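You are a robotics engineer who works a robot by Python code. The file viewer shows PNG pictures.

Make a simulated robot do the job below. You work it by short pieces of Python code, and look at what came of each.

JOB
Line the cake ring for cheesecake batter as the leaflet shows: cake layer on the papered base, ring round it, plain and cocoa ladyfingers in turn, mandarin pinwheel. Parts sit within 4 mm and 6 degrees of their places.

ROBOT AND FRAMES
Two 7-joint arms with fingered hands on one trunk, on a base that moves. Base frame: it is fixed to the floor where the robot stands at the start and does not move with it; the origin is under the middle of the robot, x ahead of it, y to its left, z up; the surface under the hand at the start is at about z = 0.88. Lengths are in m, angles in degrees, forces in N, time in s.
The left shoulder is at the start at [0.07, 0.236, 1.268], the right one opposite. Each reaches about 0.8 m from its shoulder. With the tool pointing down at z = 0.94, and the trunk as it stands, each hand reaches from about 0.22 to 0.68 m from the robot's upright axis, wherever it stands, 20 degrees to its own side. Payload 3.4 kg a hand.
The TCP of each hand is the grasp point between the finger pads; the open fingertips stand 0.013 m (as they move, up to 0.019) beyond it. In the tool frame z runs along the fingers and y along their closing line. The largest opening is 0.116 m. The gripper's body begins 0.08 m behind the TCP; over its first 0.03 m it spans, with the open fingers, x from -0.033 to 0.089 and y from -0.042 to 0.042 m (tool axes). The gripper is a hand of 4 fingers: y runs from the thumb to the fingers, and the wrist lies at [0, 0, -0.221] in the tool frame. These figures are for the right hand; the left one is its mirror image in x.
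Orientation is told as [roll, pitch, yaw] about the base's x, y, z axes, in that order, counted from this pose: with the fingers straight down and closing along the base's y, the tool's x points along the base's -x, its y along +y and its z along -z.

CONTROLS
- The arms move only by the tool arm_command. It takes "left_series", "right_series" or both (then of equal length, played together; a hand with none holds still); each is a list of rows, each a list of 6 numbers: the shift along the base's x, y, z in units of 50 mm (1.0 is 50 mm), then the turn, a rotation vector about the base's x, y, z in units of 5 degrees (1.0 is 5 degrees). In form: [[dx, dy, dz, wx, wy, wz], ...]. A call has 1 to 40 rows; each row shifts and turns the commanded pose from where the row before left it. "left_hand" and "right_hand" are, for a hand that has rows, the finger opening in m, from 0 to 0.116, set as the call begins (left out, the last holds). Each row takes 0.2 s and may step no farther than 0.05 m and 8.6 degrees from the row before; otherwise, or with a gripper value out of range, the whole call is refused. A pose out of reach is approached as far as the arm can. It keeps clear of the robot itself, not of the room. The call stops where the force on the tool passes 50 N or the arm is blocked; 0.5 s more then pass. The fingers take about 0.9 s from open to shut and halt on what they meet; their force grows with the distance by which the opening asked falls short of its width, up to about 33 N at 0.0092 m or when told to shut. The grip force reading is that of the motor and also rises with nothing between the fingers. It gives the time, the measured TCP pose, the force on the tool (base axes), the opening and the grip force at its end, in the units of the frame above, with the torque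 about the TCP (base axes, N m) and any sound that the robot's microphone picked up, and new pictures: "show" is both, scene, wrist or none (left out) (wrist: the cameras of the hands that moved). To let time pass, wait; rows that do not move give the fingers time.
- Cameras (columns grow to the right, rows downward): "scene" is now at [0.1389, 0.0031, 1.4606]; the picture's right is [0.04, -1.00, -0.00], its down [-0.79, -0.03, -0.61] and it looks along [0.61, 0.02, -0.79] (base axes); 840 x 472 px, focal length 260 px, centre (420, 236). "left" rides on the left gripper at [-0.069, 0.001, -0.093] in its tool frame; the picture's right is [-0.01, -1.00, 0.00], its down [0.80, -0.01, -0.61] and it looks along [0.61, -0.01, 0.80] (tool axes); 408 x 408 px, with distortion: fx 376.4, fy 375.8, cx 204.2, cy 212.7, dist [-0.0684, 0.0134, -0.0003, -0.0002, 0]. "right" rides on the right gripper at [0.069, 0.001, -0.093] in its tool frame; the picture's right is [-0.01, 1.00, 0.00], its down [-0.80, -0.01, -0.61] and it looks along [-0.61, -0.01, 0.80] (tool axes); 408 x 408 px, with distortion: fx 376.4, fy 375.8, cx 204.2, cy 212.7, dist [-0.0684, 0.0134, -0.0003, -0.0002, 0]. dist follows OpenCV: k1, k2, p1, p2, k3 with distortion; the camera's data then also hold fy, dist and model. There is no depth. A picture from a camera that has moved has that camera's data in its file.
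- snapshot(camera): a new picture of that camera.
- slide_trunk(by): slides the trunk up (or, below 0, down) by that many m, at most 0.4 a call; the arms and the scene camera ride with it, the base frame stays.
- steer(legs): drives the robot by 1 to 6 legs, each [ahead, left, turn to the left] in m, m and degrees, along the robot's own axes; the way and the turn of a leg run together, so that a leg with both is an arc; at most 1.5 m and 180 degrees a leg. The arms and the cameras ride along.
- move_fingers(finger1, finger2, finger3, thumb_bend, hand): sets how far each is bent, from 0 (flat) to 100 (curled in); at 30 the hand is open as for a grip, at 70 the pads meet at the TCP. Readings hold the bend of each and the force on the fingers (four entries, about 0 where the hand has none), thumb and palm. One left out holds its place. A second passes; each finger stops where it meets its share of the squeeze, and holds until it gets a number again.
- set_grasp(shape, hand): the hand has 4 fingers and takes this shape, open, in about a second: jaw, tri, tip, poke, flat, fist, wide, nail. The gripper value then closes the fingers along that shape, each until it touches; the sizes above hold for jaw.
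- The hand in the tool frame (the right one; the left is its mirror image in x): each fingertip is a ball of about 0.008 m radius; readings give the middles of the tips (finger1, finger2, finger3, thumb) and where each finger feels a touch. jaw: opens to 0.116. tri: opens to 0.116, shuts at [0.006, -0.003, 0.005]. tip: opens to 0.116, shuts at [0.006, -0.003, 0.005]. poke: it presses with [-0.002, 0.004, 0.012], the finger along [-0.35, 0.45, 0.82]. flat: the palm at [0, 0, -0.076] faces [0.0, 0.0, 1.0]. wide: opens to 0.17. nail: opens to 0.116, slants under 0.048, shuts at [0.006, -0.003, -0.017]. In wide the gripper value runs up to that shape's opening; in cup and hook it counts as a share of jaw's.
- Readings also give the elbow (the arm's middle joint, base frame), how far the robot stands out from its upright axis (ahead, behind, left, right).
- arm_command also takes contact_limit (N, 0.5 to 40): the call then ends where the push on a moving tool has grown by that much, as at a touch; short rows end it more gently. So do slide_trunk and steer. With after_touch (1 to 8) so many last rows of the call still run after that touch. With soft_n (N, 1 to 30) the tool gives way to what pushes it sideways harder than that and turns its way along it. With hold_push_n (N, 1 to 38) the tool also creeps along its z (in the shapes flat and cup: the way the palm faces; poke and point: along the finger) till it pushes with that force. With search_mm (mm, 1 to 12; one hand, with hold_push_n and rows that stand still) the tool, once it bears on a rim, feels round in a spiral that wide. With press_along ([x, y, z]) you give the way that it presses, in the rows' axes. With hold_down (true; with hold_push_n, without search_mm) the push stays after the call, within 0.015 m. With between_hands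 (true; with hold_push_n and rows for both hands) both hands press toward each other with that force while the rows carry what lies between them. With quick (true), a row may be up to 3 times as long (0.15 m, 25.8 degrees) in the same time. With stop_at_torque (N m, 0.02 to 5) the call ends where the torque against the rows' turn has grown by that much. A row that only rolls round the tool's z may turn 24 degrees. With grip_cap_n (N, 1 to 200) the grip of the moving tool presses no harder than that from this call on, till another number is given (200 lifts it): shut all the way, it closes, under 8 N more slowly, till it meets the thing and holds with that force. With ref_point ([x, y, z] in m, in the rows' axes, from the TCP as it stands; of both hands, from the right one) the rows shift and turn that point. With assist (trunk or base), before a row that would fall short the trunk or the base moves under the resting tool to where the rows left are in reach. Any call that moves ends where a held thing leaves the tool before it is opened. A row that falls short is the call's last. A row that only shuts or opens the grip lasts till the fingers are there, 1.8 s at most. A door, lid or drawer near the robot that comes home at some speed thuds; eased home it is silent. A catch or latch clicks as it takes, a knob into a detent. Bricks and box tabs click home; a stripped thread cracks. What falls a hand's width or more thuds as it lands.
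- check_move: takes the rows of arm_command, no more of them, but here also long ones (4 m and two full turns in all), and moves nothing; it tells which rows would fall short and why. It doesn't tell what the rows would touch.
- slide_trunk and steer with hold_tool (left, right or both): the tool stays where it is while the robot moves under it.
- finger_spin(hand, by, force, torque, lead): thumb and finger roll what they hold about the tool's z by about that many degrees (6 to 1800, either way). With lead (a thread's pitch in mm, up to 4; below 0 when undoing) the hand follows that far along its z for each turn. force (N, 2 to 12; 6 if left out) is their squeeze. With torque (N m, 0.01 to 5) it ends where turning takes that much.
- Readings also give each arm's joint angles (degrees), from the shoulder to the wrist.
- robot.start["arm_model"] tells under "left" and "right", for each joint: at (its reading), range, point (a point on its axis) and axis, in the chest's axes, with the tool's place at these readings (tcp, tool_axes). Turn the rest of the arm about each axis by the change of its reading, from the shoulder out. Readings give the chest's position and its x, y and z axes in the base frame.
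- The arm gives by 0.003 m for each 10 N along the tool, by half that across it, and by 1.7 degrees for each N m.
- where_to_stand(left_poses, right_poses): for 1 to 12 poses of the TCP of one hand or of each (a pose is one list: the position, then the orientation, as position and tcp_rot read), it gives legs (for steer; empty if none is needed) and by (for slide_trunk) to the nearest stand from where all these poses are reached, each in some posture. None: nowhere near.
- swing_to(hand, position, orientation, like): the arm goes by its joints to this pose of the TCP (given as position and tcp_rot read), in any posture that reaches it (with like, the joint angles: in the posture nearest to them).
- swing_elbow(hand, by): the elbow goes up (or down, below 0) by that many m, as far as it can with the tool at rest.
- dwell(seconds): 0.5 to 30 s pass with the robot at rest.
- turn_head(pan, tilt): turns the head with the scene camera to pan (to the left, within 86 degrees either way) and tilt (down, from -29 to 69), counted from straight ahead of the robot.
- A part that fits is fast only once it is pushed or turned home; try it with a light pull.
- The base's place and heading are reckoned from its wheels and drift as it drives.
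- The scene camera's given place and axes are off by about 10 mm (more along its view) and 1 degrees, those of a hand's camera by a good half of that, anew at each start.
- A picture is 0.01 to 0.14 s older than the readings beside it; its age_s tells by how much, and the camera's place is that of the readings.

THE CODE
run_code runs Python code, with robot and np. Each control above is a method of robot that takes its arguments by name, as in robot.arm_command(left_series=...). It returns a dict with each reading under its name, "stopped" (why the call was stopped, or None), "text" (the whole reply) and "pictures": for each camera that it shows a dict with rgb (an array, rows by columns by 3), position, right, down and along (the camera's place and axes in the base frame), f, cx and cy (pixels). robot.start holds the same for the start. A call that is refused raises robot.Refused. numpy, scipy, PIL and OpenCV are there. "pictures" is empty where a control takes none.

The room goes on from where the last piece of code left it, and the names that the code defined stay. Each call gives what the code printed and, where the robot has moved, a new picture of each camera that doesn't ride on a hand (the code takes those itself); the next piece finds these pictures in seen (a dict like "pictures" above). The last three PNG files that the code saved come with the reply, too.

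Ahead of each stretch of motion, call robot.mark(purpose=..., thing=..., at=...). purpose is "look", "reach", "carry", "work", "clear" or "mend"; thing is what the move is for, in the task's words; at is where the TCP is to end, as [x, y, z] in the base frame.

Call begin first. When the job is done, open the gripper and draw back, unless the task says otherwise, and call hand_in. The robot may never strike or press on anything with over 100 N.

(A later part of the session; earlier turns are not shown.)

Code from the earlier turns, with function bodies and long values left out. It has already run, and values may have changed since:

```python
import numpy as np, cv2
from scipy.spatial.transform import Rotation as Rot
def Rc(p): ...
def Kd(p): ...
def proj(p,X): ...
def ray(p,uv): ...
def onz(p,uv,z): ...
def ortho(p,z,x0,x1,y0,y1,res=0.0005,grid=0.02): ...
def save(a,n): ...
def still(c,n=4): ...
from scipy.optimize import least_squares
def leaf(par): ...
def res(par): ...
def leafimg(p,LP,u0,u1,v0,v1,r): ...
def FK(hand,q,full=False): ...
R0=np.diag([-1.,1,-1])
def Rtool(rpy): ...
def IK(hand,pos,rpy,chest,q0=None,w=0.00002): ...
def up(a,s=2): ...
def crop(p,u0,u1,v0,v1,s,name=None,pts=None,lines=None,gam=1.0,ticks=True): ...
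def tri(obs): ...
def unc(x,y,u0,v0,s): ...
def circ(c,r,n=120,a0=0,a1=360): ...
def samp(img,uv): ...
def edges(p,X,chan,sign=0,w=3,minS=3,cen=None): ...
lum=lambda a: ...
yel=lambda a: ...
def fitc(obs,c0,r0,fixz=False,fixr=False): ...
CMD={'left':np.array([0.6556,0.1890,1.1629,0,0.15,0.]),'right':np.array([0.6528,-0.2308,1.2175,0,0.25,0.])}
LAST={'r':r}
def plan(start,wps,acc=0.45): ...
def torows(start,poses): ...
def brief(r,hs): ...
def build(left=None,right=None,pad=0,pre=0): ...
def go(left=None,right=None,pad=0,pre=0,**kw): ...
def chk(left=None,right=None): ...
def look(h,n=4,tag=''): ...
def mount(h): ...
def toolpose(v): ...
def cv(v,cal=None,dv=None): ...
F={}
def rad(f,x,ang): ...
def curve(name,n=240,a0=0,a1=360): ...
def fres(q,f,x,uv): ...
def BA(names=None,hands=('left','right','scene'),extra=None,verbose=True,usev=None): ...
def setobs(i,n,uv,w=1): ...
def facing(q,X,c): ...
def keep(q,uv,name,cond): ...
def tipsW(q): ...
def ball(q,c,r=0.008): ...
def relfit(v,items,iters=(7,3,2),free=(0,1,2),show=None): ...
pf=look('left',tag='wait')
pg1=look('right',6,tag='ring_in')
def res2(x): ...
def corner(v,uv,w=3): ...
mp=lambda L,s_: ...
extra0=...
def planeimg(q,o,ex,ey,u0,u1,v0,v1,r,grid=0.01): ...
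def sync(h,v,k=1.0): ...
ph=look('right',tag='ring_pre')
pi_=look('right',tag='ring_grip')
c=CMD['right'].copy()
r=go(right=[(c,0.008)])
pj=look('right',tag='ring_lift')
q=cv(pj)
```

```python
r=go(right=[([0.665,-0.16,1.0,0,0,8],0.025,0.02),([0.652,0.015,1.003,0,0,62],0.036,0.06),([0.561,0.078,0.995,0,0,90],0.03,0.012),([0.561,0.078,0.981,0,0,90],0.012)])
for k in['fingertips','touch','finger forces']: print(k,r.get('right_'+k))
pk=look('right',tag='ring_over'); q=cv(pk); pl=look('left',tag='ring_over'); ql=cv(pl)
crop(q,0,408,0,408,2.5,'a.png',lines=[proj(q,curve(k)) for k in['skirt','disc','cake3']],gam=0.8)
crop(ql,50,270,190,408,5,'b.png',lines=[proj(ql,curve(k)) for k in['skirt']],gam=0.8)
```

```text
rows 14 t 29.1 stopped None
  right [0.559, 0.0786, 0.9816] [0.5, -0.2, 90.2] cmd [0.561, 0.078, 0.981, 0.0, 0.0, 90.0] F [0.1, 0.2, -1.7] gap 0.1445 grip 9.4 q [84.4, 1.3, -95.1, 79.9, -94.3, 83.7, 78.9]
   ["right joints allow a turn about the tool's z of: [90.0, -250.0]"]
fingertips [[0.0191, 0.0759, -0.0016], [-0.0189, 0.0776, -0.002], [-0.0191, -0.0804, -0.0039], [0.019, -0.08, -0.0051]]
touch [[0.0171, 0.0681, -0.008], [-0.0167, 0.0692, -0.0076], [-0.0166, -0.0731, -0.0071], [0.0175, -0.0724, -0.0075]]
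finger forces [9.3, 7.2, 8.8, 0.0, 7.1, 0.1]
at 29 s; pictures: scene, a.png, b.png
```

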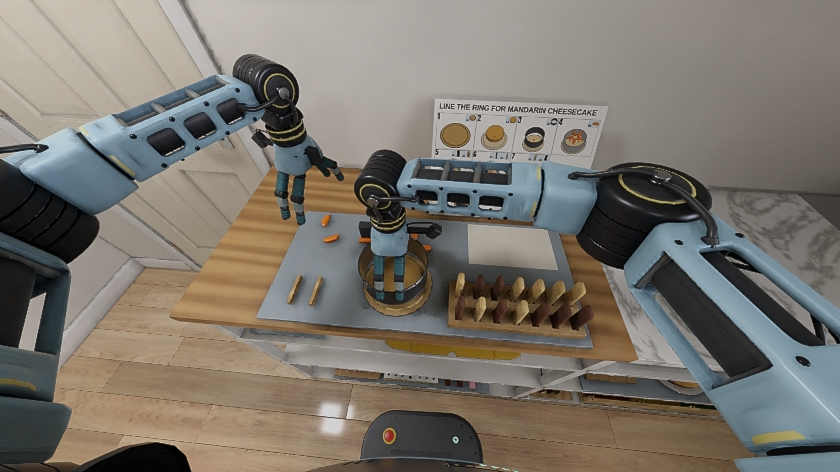

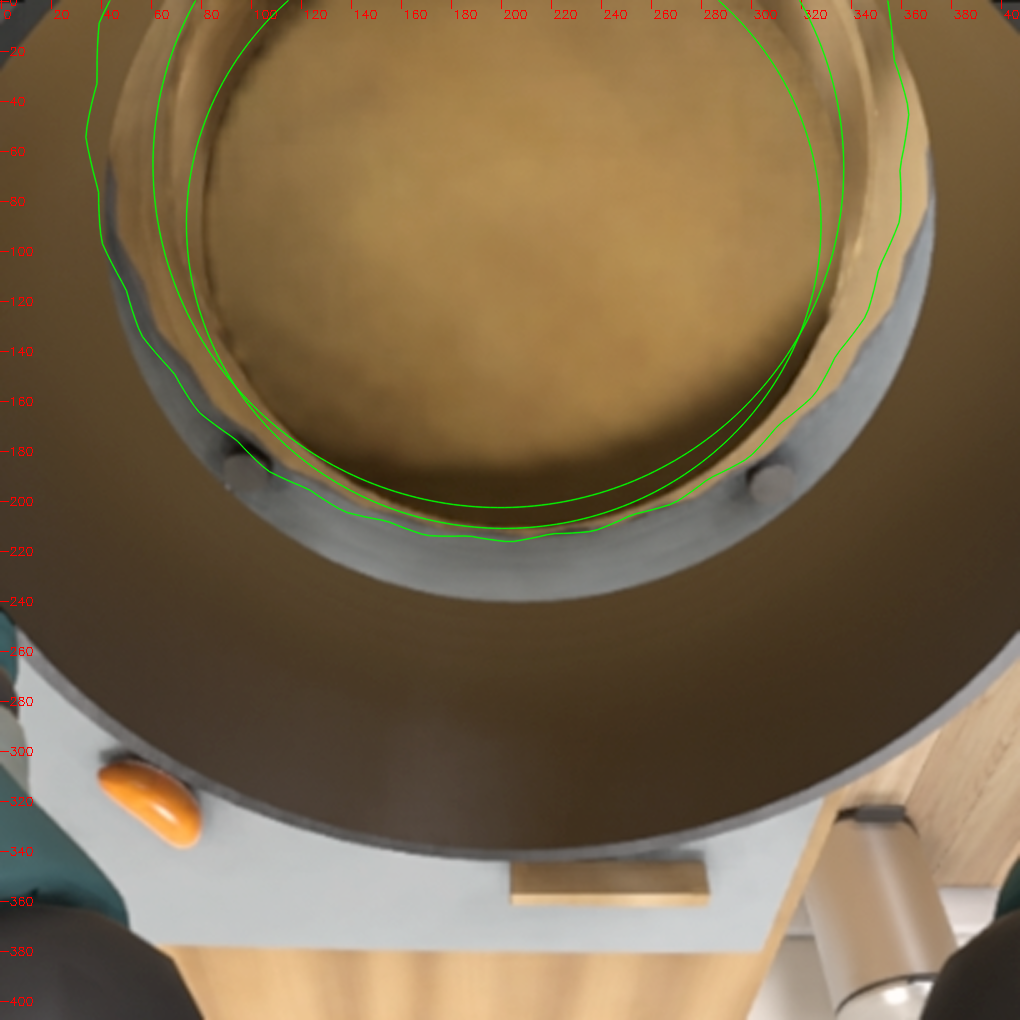

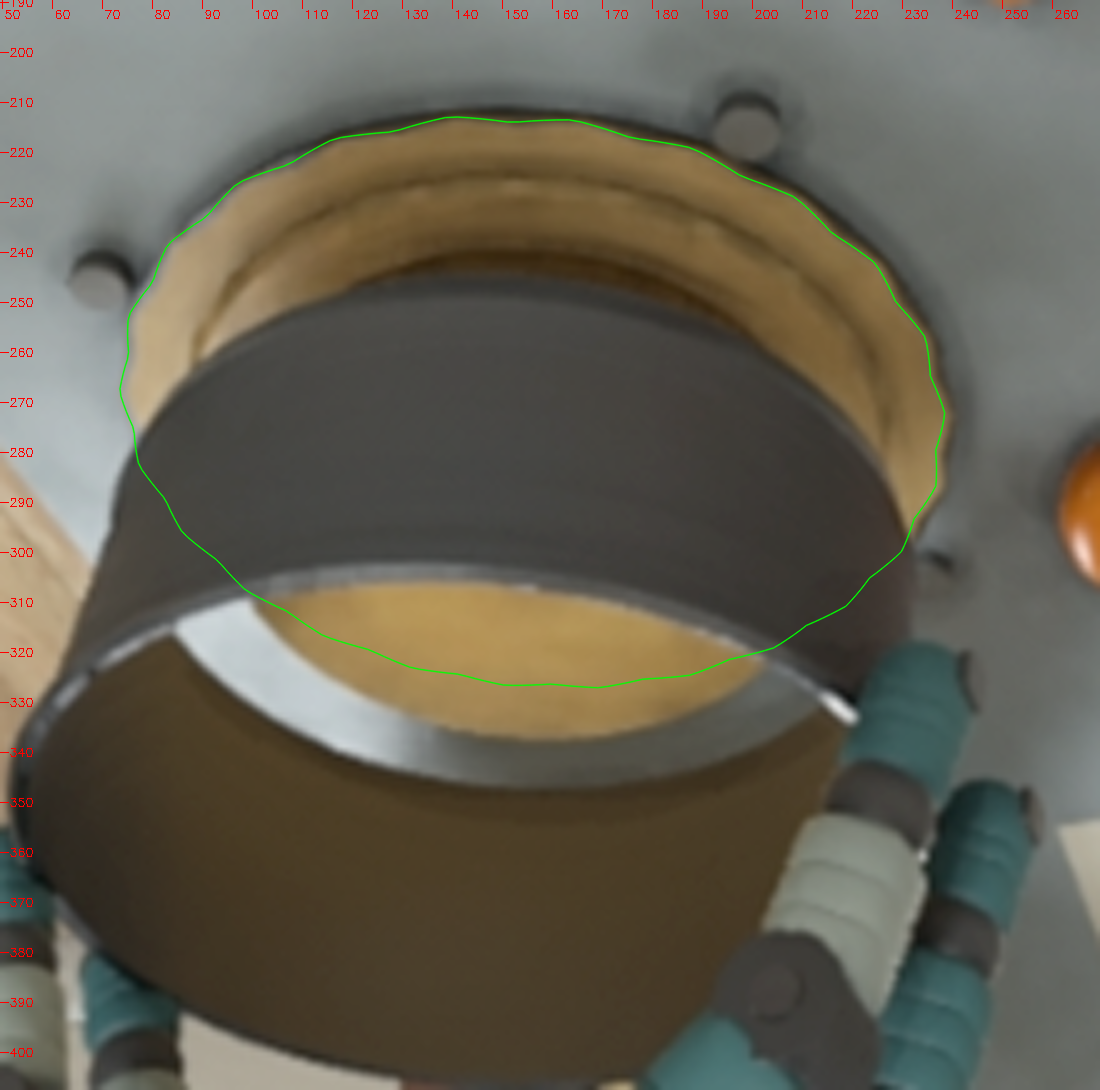

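```python
ik,il,ih=pk['i'],pl['i'],ph['i']
setobs(ik,'pFL',unc(248,475,0,0,2.5),0.4); setobs(ik,'pNL',unc(771,485,0,0,2.5),0.5)
q=cv(ph)
e=edges(q,curve('rtop'),lum,1,4,8,F['rtop']['x'][:3]); setobs(ih,'rtop',e[(e[:,1]>300)&(e[:,0]<280)])
e=edges(q,curve('rbot'),lum,-1,5,5,F['rbot']['x'][:3]); setobs(ih,'rbot',e[(e[:,0]<190)],0.5)
q=cv(pk)
o=[(q,mp([(108,200),(135,370),(250,520),(400,588),(520,601),(680,572),(830,470),(915,330),(935,200)],2.5))]
b,e=fitc(o,[0.56,0.078,0.931],0.0695,fixz=True); print(b,e)
F['rbot2']={'type':'c','x':b}; F['rtop2']={'type':'c','x':np.array([b[0],b[1],0.989,0.0729])}
F['rbo2']={'type':'c','x':np.array([b[0],b[1],0.931,0.073])}
tch=np.array(LAST['r']['right_touch']); s=least_squares(lambda x:np.linalg.norm(tch[:,:2]-x[:2],axis=1)-x[2],[0,0,0.07]); print(s.x)
tp=pk['tips']; print(least_squares(lambda x:np.linalg.norm(tp[:,:2]-x[:2],axis=1)-x[2],[0,0,0.07]).x)
def extra1(f,qs,cal):
    c=qs[ik]['T']+qs[ik]['RT']@[0.0,-0.0019,-0.0080]
    return np.r_[extra0(f,qs,cal),(f['rtop2'][:3]-c)/[0.0005,0.002,0.001],(f['rtop2'][3]-f['rtop'][3])/0.0001,(f['rtop2'][:2]-f['rbot2'][:2])/0.0007,(f['rtop2'][2]-f['rbot2'][2]-0.059)/0.002]
for it in range(3):
    w=[9,3,2][it]; q=cv(pk); ql=cv(pl)
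    e=edges(q,curve('skirt',500),yel,-1,w,5,F['skirt']['x'][:3]); setobs(ik,'skirt',e[(e[:,1]>85)&(e[:,1]<200)])
    e=edges(q,curve('rbot2'),lambda a:a[...,2],-1,3,5,F['rbot2']['x'][:3]); setobs(ik,'rbot2',e[e[:,1]>85])
    e=edges(q,curve('rtop2'),lum,1,w,8,F['rtop2']['x'][:3]); setobs(ik,'rtop2',e[(e[:,1]>280)&(((e[:,0]>80)&(e[:,0]<200))|((e[:,0]>290)&(e[:,0]<350)))])
    e=edges(ql,curve('skirt',400),yel,-1,3,6,F['skirt']['x'][:3]); setobs(il,'skirt',e[e[:,1]<272])
    if it>0:
        e=edges(ql,curve('rbot2'),lambda a:a[...,2],-1,3,5,F['rbot2']['x'][:3]); setobs(il,'rbot2',e[e[:,1]>325])
        e=edges(ql,curve('rtop2'),lum,1,3,5,F['rtop2']['x'][:3]); setobs(il,'rtop2',e[(e[:,1]>385)&(e[:,0]>90)&(e[:,0]<130)])
    BA(extra=extra1,verbose=it==2)
q=cv(pk); ql=cv(pl)
crop(q,0,408,0,408,2.5,'a.png',lines=[proj(q,curve(k)) for k in['skirt','cake3','rbot2','rtop2']],gam=0.8)
crop(ql,40,260,190,408,5,'b.png',lines=[proj(ql,curve(k)) for k in['skirt','rbot2','rtop2']],gam=0.8)
print(q['T'])
```

```text
[0.55611579 0.07695951 0.931      0.06853076] 0.6281748003868662
[-0.00154646 -0.00206984  0.07273487]
[-0.00213963 -0.00172476  0.08077908]
cal left [-1.4  -0.49  0.94] [ 0.15 -0.3   0.18] sd [0.4  0.78 0.9 ] [0.07 0.07 0.09]
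cal right [-2.54  6.93 -2.41] [-0.41 -0.08  0.11] sd [0.59 0.81 0.9 ] [0.11 0.15 0.15]
cake [0.529  0.2885 0.9322 0.0551] sd [0.33 0.32 1.12 0.14]
cake2 [0.527  0.288  0.9322 0.0552] sd [0.35 0.38 1.12 0.22]
cake3 [0.5584 0.076  0.9246 0.0551] sd [0.6  0.9  1.22 0.17]
disc [0.5593 0.077  0.8993 0.0675] sd [0.33 0.32 1.12 0.2 ]
matFR [ 0.7496 -0.3491  0.892 ] sd [1.49 1.13 2.43]
pFL [0.6248 0.1376 0.8964] sd [0.34 0.43 1.16]
pFR [0.6199 0.0111 0.8961] sd [0.48 0.69 1.22]
pNL [0.4989 0.1429 0.8957] sd [0.37 0.35 1.14]
pNR [0.493  0.016  0.8947] sd [0.54 0.67 1.23]
padFL [ 0.7511 -0.1007  0.8928] sd [0.67 0.73 1.21]
padFR [ 0.7426 -0.3193  0.8929] sd [0.98 0.74 1.23]
padNL [ 0.623  -0.0952  0.8929] sd [0.57 0.52 1.2 ]
rbot [ 0.6665 -0.1796  0.8954  0.0684] sd [0.53 0.45 1.19 0.24]
rbot2 [0.5599 0.0794 0.9298 0.0698] sd [0.33 0.35 1.12 0.28]
rtop [ 0.6667 -0.1794  0.9546  0.0728] sd [0.52 0.42 1.06 0.16]
rtop2 [0.5626 0.0805 0.9898 0.0728] sd [0.33 0.68 0.98 0.19]
skirt [0.5594 0.077  0.8951 0.0807 0.0009 0.0222] sd [0.32 0.32 1.07 0.13]
 v 0 left start [-0.06  0.59  0.38] [ 0.08 -0.01 -0.09] {'pNL': 0.15, 'pNR': 0.29, 'cake': 0.18, 'skirt': 0.1}
 v 1 right start [ 0.86 -0.64 -0.14] [ 0.04 -0.05 -0.23] {'padNL': 0.09, 'padFR': 0.22, 'matFR': 0.26, 'rtop': 0.4, 'rbot': 0.66}
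 v 2 left drive [ 0.03 -0.18  0.29] [0.   0.02 0.05] {'pNL': 0.34, 'pNR': 0.2, 'pFL': 0.18, 'pFR': 0.39, 'cake': 0.16, 'skirt': 0.13, 'disc': 0.52}
 v 3 right drive [-0.14  0.09 -0.01] [-0.01  0.    0.01] {'padFL': 0.03, 'padFR': 0.15, 'matFR': 0.11, 'rtop': 0.27, 'rbot': 0.41}
 v 4 left cake_in1 [ 0.24 -0.33 -0.01] [-0.04 -0.01 -0.  ] {'pNL': 0.33, 'pNR': 0.1, 'pFL': 0.21, 'pFR': 0.38, 'cake': 0.25, 'skirt': 0.13, 'disc': 0.13}
 v 5 left cake_in2 [-0.09 -0.   -0.46] [ 0.05  0.   -0.  ] {'pNL': 0.04, 'pNR': 0.1, 'pFL': 0.27, 'pFR': 0.02, 'cake': 0.17, 'skirt': 0.14, 'disc': 0.64}
 v 6 left cake_grip [-0.1   0.2  -0.27] [ 0.03 -0.   -0.  ] {'cake2': 0.17, 'skirt': 0.13}
 v 9 left wait [-0.03 -0.09  0.36] [-0.03  0.02  0.01] {'skirt': 0.17, 'cake3': 0.14, 'padNL': 1.01, 'padFL': 0.05}
 v 10 right ring_in [0.04 0.62 0.08] [0.07 0.   0.01] {'padNL': 0.13, 'padFR': 0.14, 'matFR': 0.21, 'rtop': 0.36, 'rbot': 0.32}
 v 12 right ring_pre [-0.06 -0.67 -0.08] [-0.03  0.01 -0.  ] {'rtop': 0.12, 'rbot': 0.16}
 v 16 right ring_over [0.53 0.21 0.02] [ 0.01 -0.02 -0.01] {'pFL': 0.77, 'pNL': 0.17, 'skirt': 0.2, 'rbot2': 0.23, 'rtop2': 0.71}
 v 17 left ring_over [-0.43  0.16  0.08] [ 0.01  0.01 -0.05] {'skirt': 0.21, 'rbot2': 0.21}
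[0.55933569 0.07890738 0.98218446]
at 29 s; pictures: a.png, b.png
```

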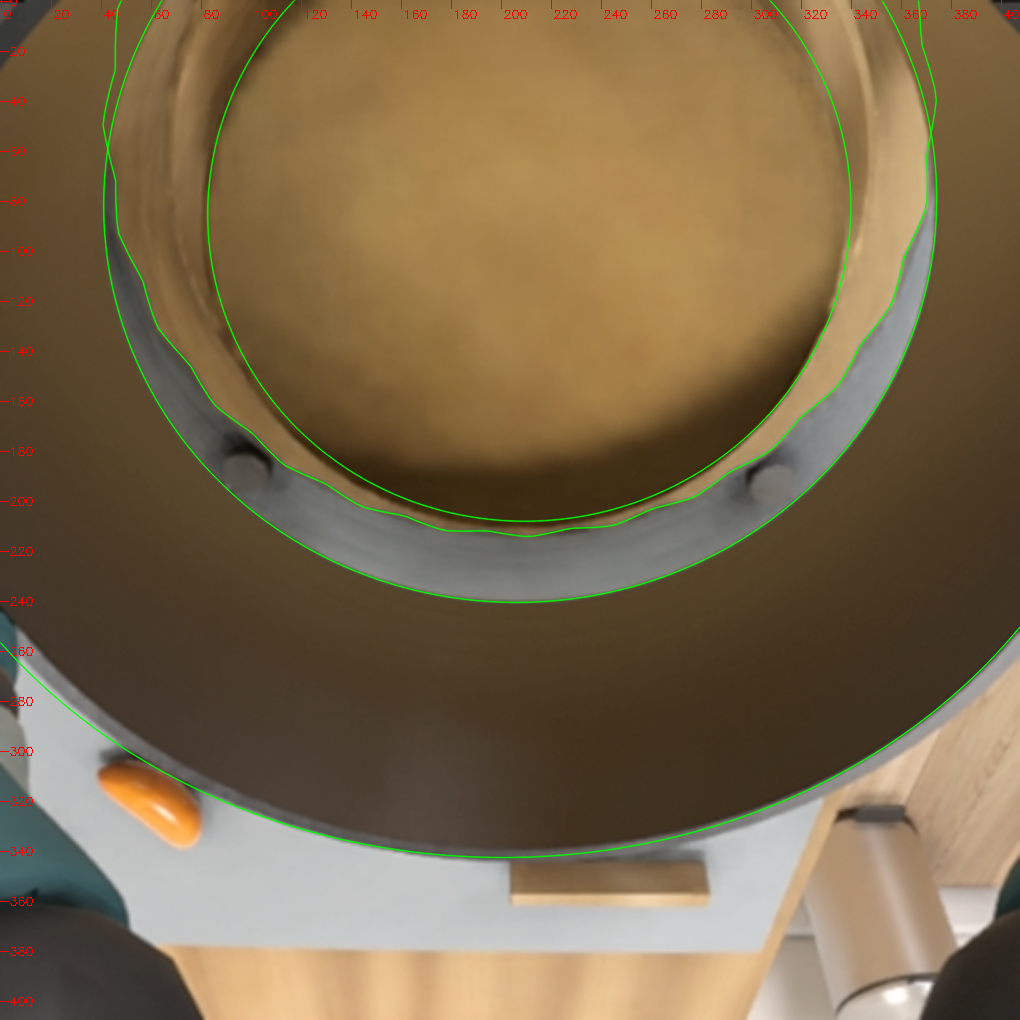

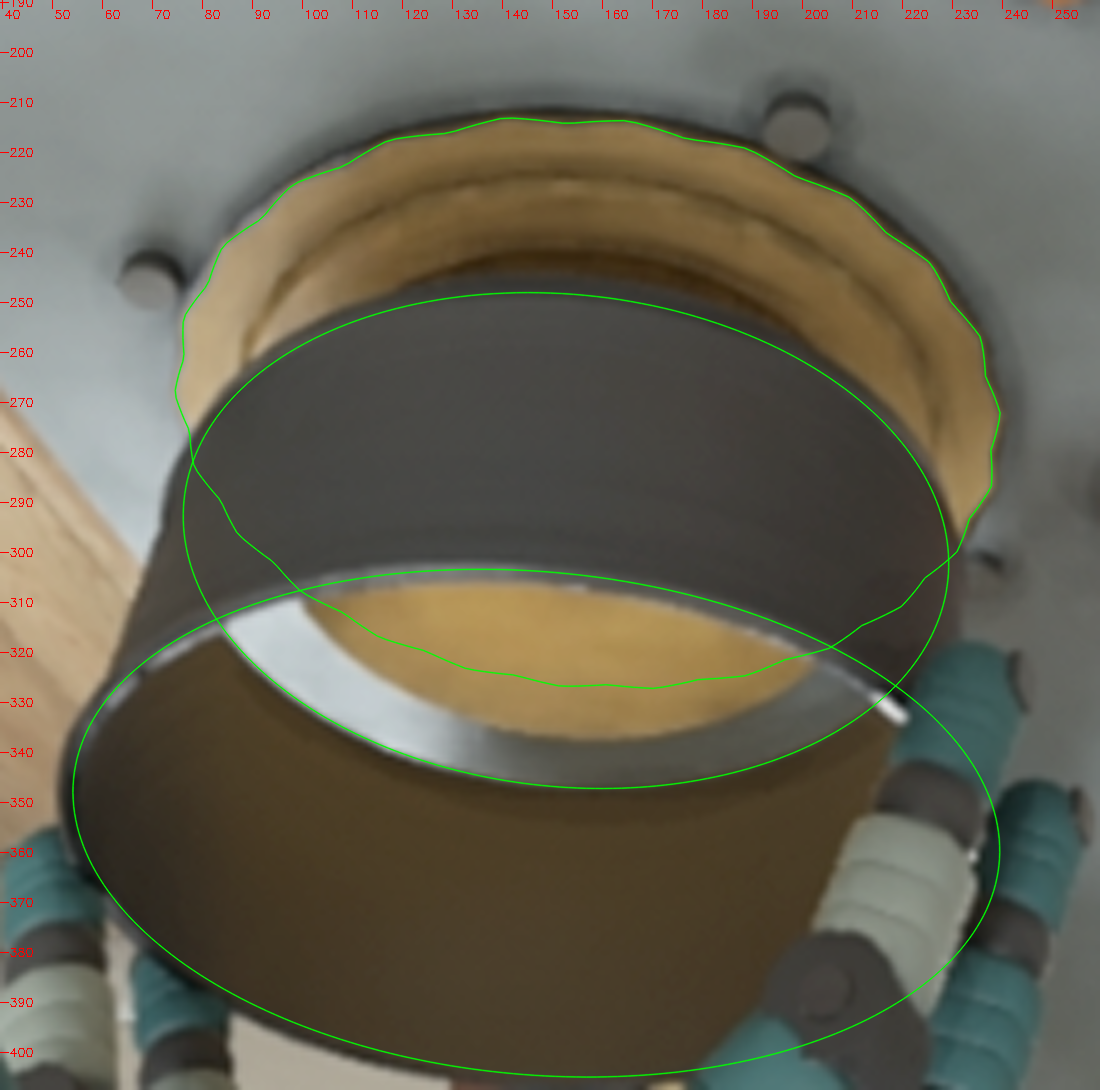

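```python
q=cv(pk); ql=cv(pl)
F['rtop2']['x'][0]-=0.002
for it in range(2):
    q=cv(pk); ql=cv(pl)
    e=edges(q,curve('rtop2'),lum,1,2,6,F['rtop2']['x'][:3]); setobs(ik,'rtop2',np.r_[e[(e[:,1]>260)&(((e[:,0]>80)&(e[:,0]<200))|((e[:,0]>290)&(e[:,0]<325))|((e[:,0]>12)&(e[:,0]<35)))],mp([(900,762),(1000,680)],2.5)])
    setobs(il,'rtop2',np.array([unc(x,y,40,190,5) for x,y in[(58,770),(85,705),(170,1005),(300,1060),(420,1085),(300,590),(480,562),(700,622)]]),0.6)
    def extra1(f,qs,cal):
        c=qs[ik]['T']+qs[ik]['RT']@[-0.0015,-0.0019,-0.0080]
        return np.r_[extra0(f,qs,cal),(f['rtop2'][:3]-c)/[0.0005,0.002,0.001],(f['rtop2'][3]-f['rtop'][3])/0.0001,(f['rtop2'][:2]-f['rbot2'][:2])/0.0007,(f['rtop2'][2]-f['rbot2'][2]-0.059)/0.002]
    BA(extra=extra1,verbose=it==1)
q=cv(pk); ql=cv(pl)
crop(q,0,408,0,408,2.5,'a.png',lines=[proj(q,curve(k)) for k in['skirt','rbot2','rtop2']]+[proj(q,circ(np.r_[F['skirt']['x'][:2],F['cake3']['x'][2]],0.055))],gam=0.8)
print(q['T'])
```

```text
cal left [-1.53 -0.66  1.92] [ 0.26 -0.18 -0.06] sd [0.4  0.73 0.87] [0.06 0.07 0.09]
cal right [-4.25  6.24 -0.94] [-0.54  0.01 -0.05] sd [0.57 0.79 0.87] [0.11 0.15 0.15]
cake [0.5292 0.2883 0.9315 0.0551] sd [0.33 0.32 1.05 0.13]
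cake2 [0.5272 0.2878 0.9316 0.0551] sd [0.35 0.37 1.06 0.22]
cake3 [0.5598 0.077  0.9239 0.055 ] sd [0.59 0.89 1.16 0.17]
disc [0.5605 0.0774 0.8986 0.0673] sd [0.32 0.32 1.06 0.2 ]
matFR [ 0.7516 -0.3509  0.8901] sd [1.48 1.13 2.43]
pFL [0.6255 0.1382 0.8956] sd [0.34 0.42 1.1 ]
pFR [0.6212 0.0119 0.8952] sd [0.47 0.68 1.18]
pNL [0.4999 0.1429 0.895 ] sd [0.36 0.35 1.08]
pNR [0.4946 0.0162 0.8938] sd [0.53 0.68 1.19]
padFL [ 0.7528 -0.1015  0.89  ] sd [0.67 0.73 1.19]
padFR [ 0.7449 -0.3213  0.89  ] sd [0.97 0.74 1.2 ]
padNL [ 0.6238 -0.0964  0.89  ] sd [0.56 0.52 1.17]
rbot [ 0.6676 -0.1811  0.8929  0.0688] sd [0.5  0.44 1.15 0.23]
rbot2 [0.5611 0.0799 0.9287 0.0697] sd [0.32 0.35 1.06 0.26]
rtop [ 0.6678 -0.1808  0.9525  0.0731] sd [0.48 0.42 1.02 0.15]
rtop2 [0.5609 0.0797 0.99   0.0732] sd [0.32 0.39 0.98 0.16]
skirt [0.5605 0.0774 0.8943 0.0805 0.0009 0.0267] sd [0.31 0.31 1.01 0.12]
 v 0 left start [0.11 0.38 0.04] [ 0.1  -0.04 -0.07] {'pNL': 0.18, 'pNR': 0.33, 'cake': 0.18, 'skirt': 0.1}
 v 1 right start [ 0.34 -1.15  0.52] [ 0.04  0.01 -0.22] {'padNL': 0.12, 'padFR': 0.18, 'matFR': 0.22, 'rtop': 0.39, 'rbot': 0.69}
 v 2 left drive [0.05 0.07 0.21] [0.04 0.01 0.04] {'pNL': 0.34, 'pNR': 0.21, 'pFL': 0.19, 'pFR': 0.46, 'cake': 0.17, 'skirt': 0.13, 'disc': 0.51}
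 v 3 right drive [-0.11  0.04  0.15] [-0.01 -0.    0.  ] {'padFL': 0.06, 'padFR': 0.23, 'matFR': 0.13, 'rtop': 0.29, 'rbot': 0.47}
 v 4 left cake_in1 [ 0.41 -0.33 -0.04] [-0.06 -0.02 -0.  ] {'pNL': 0.32, 'pNR': 0.13, 'pFL': 0.22, 'pFR': 0.38, 'cake': 0.25, 'skirt': 0.13, 'disc': 0.13}
 v 5 left cake_in2 [ 0.04 -0.19 -0.3 ] [ 0.01 -0.02  0.01] {'pNL': 0.11, 'pNR': 0.14, 'pFL': 0.32, 'pFR': 0.03, 'cake': 0.16, 'skirt': 0.15, 'disc': 0.65}
 v 6 left cake_grip [ 0.    0.05 -0.06] [ 0.01 -0.01  0.  ] {'cake2': 0.16, 'skirt': 0.13}
 v 9 left wait [-0.02  0.07  0.27] [-0.01  0.02  0.  ] {'skirt': 0.16, 'cake3': 0.14, 'padNL': 0.67, 'padFL': 0.07}
 v 10 right ring_in [0.06 0.58 0.19] [0.07 0.   0.01] {'padNL': 0.1, 'padFR': 0.12, 'matFR': 0.23, 'rtop': 0.36, 'rbot': 0.29}
 v 12 right ring_pre [-0.06 -0.57 -0.37] [-0.03  0.01 -0.  ] {'rtop': 0.13, 'rbot': 0.2}
 v 16 right ring_over [0.08 0.13 0.03] [ 0.02 -0.03 -0.01] {'pFL': 0.72, 'pNL': 0.2, 'skirt': 0.17, 'rbot2': 0.21, 'rtop2': 0.34}
 v 17 left ring_over [-0.45  0.17 -0.1 ] [ 0.05  0.01 -0.05] {'skirt': 0.25, 'rbot2': 0.19, 'rtop2': 2.47}
[0.55888634 0.07882598 0.98219371]
at 29 s; pictures: a.png
```

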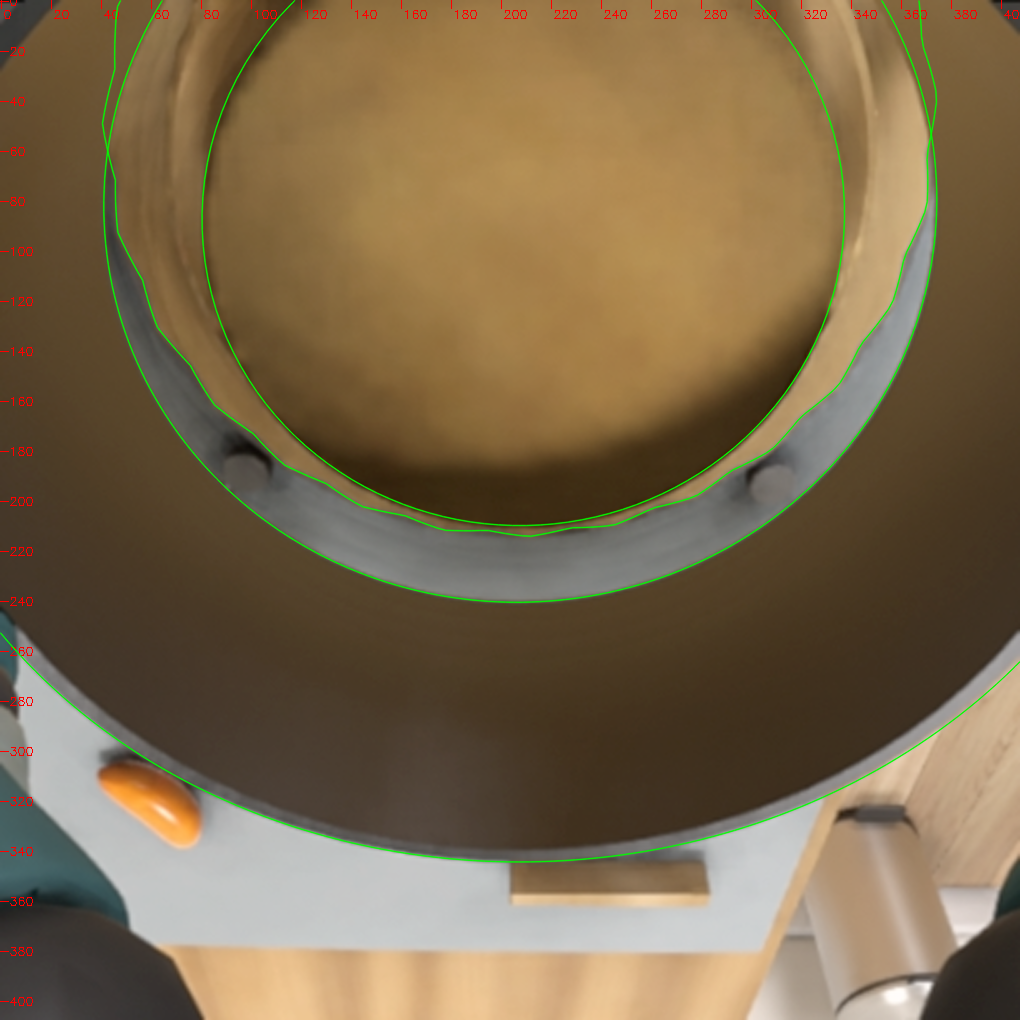

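```python
c=CMD['right'].copy()
zs=[0.9765,0.9715,0.9665,0.9615,0.957,0.9535,0.951,0.949,0.9475,0.946,0.9445,0.943]
ps=np.array([[c[0]-0.0006*min(1,(k+1)/3),c[1]-0.0025*min(1,(k+1)/3),z,0,0,90] for k,z in enumerate(zs)])
r=go(right=ps,contact_limit=4)
for k in['fingertips','touch','finger forces']: print(k,r.get('right_'+k))
pm=look('right',tag='ring_down'); q=cv(pm); pn=look('left',tag='ring_down'); ql=cv(pn); print(q['T'])
B=F['skirt']['x'][:3]
crop(q,0,408,0,408,2.5,'a.png',lines=[proj(q,circ(B,0.0697)),proj(q,circ(B+[0,0,0.0613],0.0732)),proj(q,circ(B+[0,0,0.030],0.055))],gam=0.7)
crop(ql,50,270,190,390,5,'b.png',lines=[proj(ql,curve('skirt')),proj(ql,circ(B+[0,0,0.0613],0.0732))],gam=0.8)
```

```text
rows 12 t 32.2 stopped stopped in row 12 (right hand): the force on the tool changed by as much as was asked; the commanded pose now lies on the row's line, as far along as the tool got
  right [0.5591, 0.0758, 0.9485] [0.1, -0.2, 90.1] cmd [0.5591, 0.0758, 0.9485, 0.1, -0.2, 90.1] F [-0.4, -0.7, -1.5] gap 0.1443 grip 10.2 q [81.4, 1.2, -97.7, 79.0, -97.1, 80.4, 78.8]
   ["right joints allow a turn about the tool's z of: [90.0, -250.0]", "stopped in row 12 (right hand): the force on the tool changed by as much as was asked; the commanded pose now lies on the row's line, as far along as the tool got"]
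fingertips [[0.0192, 0.0753, -0.0024], [-0.0189, 0.0776, -0.002], [-0.0193, -0.081, -0.0058], [0.0182, -0.0801, -0.0039]]
touch [[0.0175, 0.0684, -0.0081], [-0.0179, 0.0684, -0.0075], [-0.0163, -0.0728, -0.0078], [0.0173, -0.074, -0.008]]
finger forces [9.8, 6.9, 9.1, 0.0, 7.3, 0.0]
[0.55909714 0.07640931 0.9479713 ]
at 32 s; pictures: scene, a.png, b.png
```

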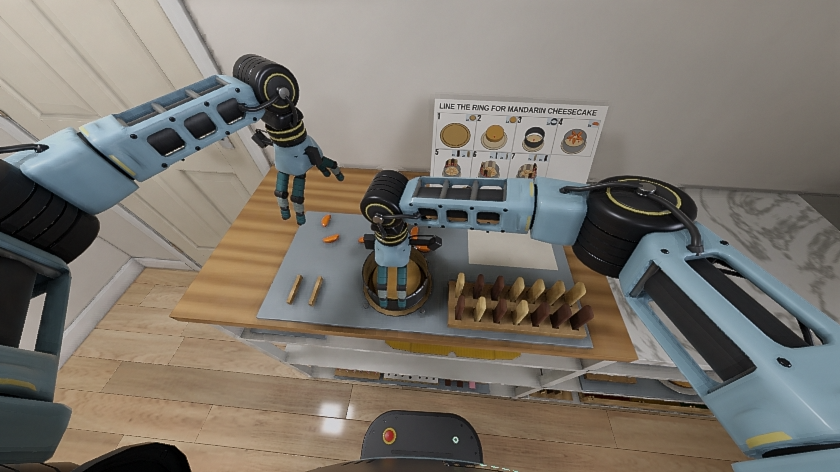

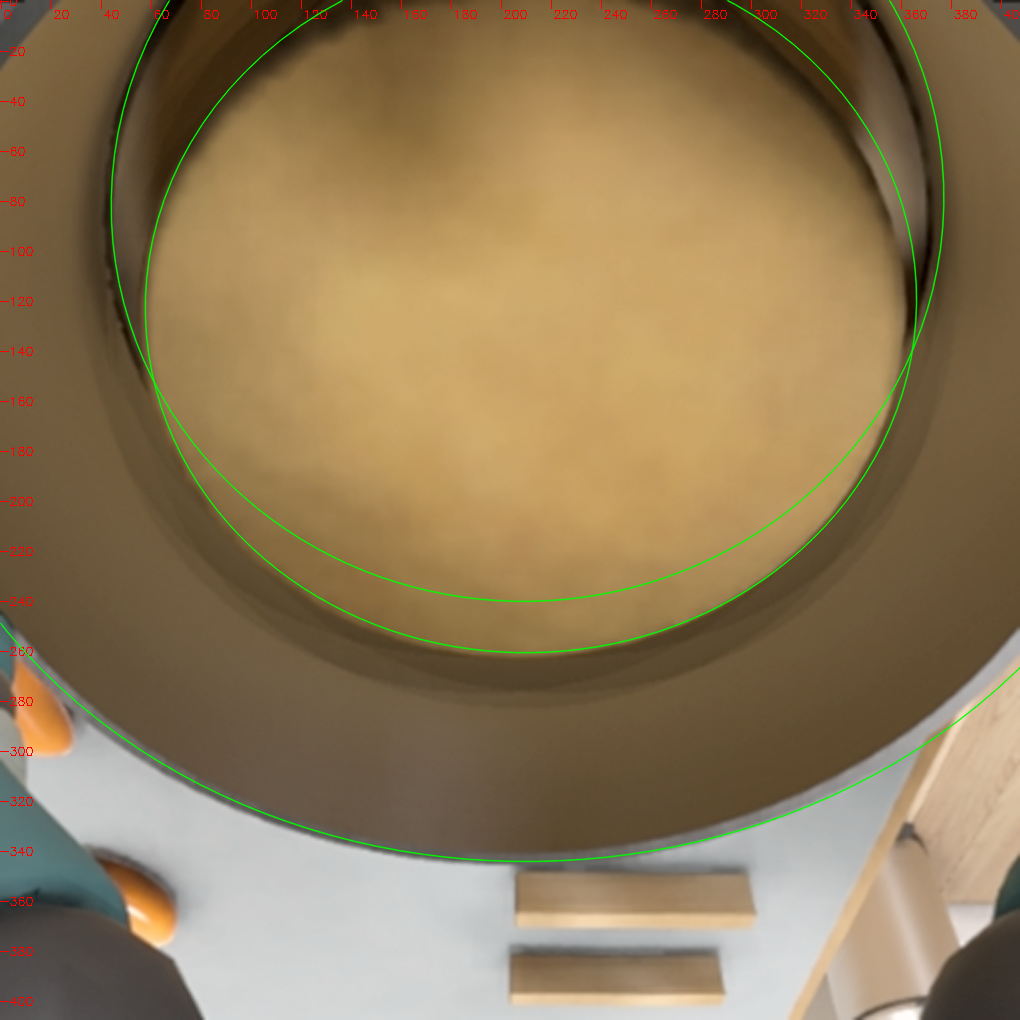

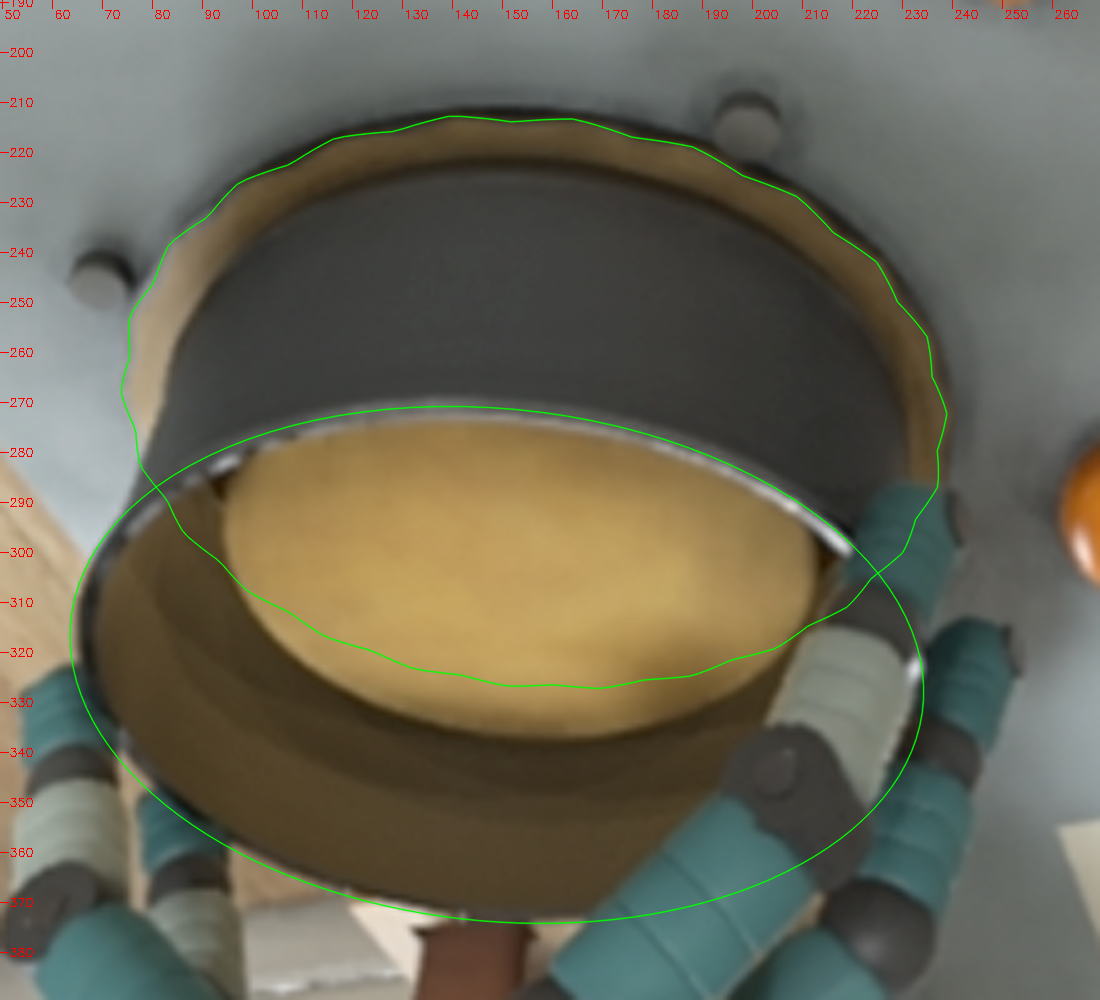

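```python
robot.mark(purpose="clear",thing="cake ring",at=[0.53,-0.19,1.09])
c=CMD['right'].copy()
r=go(right=[([c[0],c[1],1.02,0,0,90],0.025,0.035),([0.53,-0.19,1.09,0,0,105],0.042)],pre=2,right_hand=0.17)
po=look('right',tag='wait'); pp=look('left',tag='wait2'); q=cv(po); ql=cv(pp)
L=lambda q:[proj(q,curve('skirt')),proj(q,circ(B+[0,0,0.0613],0.0732)),proj(q,circ(B+[0,0,0.030],0.055))]
crop(q,0,408,0,408,3,'a.png',lines=L(q),gam=0.8)
crop(ql,50,270,190,390,5,'b.png',lines=L(ql),gam=0.8)
```

```text
rows 13 t 36.8 stopped None
  right [0.5318, -0.1919, 1.0886] [0.1, -0.3, 105.0] cmd [0.53, -0.19, 1.09, 0.0, 0.0, 105.0] F [0.0, 0.3, -0.3] gap 0.17 grip 0.0 q [93.0, 57.2, -85.0, 121.2, -84.6, 95.3, 49.3]
   ["right joints allow a turn about the tool's z of: [120.0, -220.0]"]
at 37 s; pictures: scene, a.png, b.png
```

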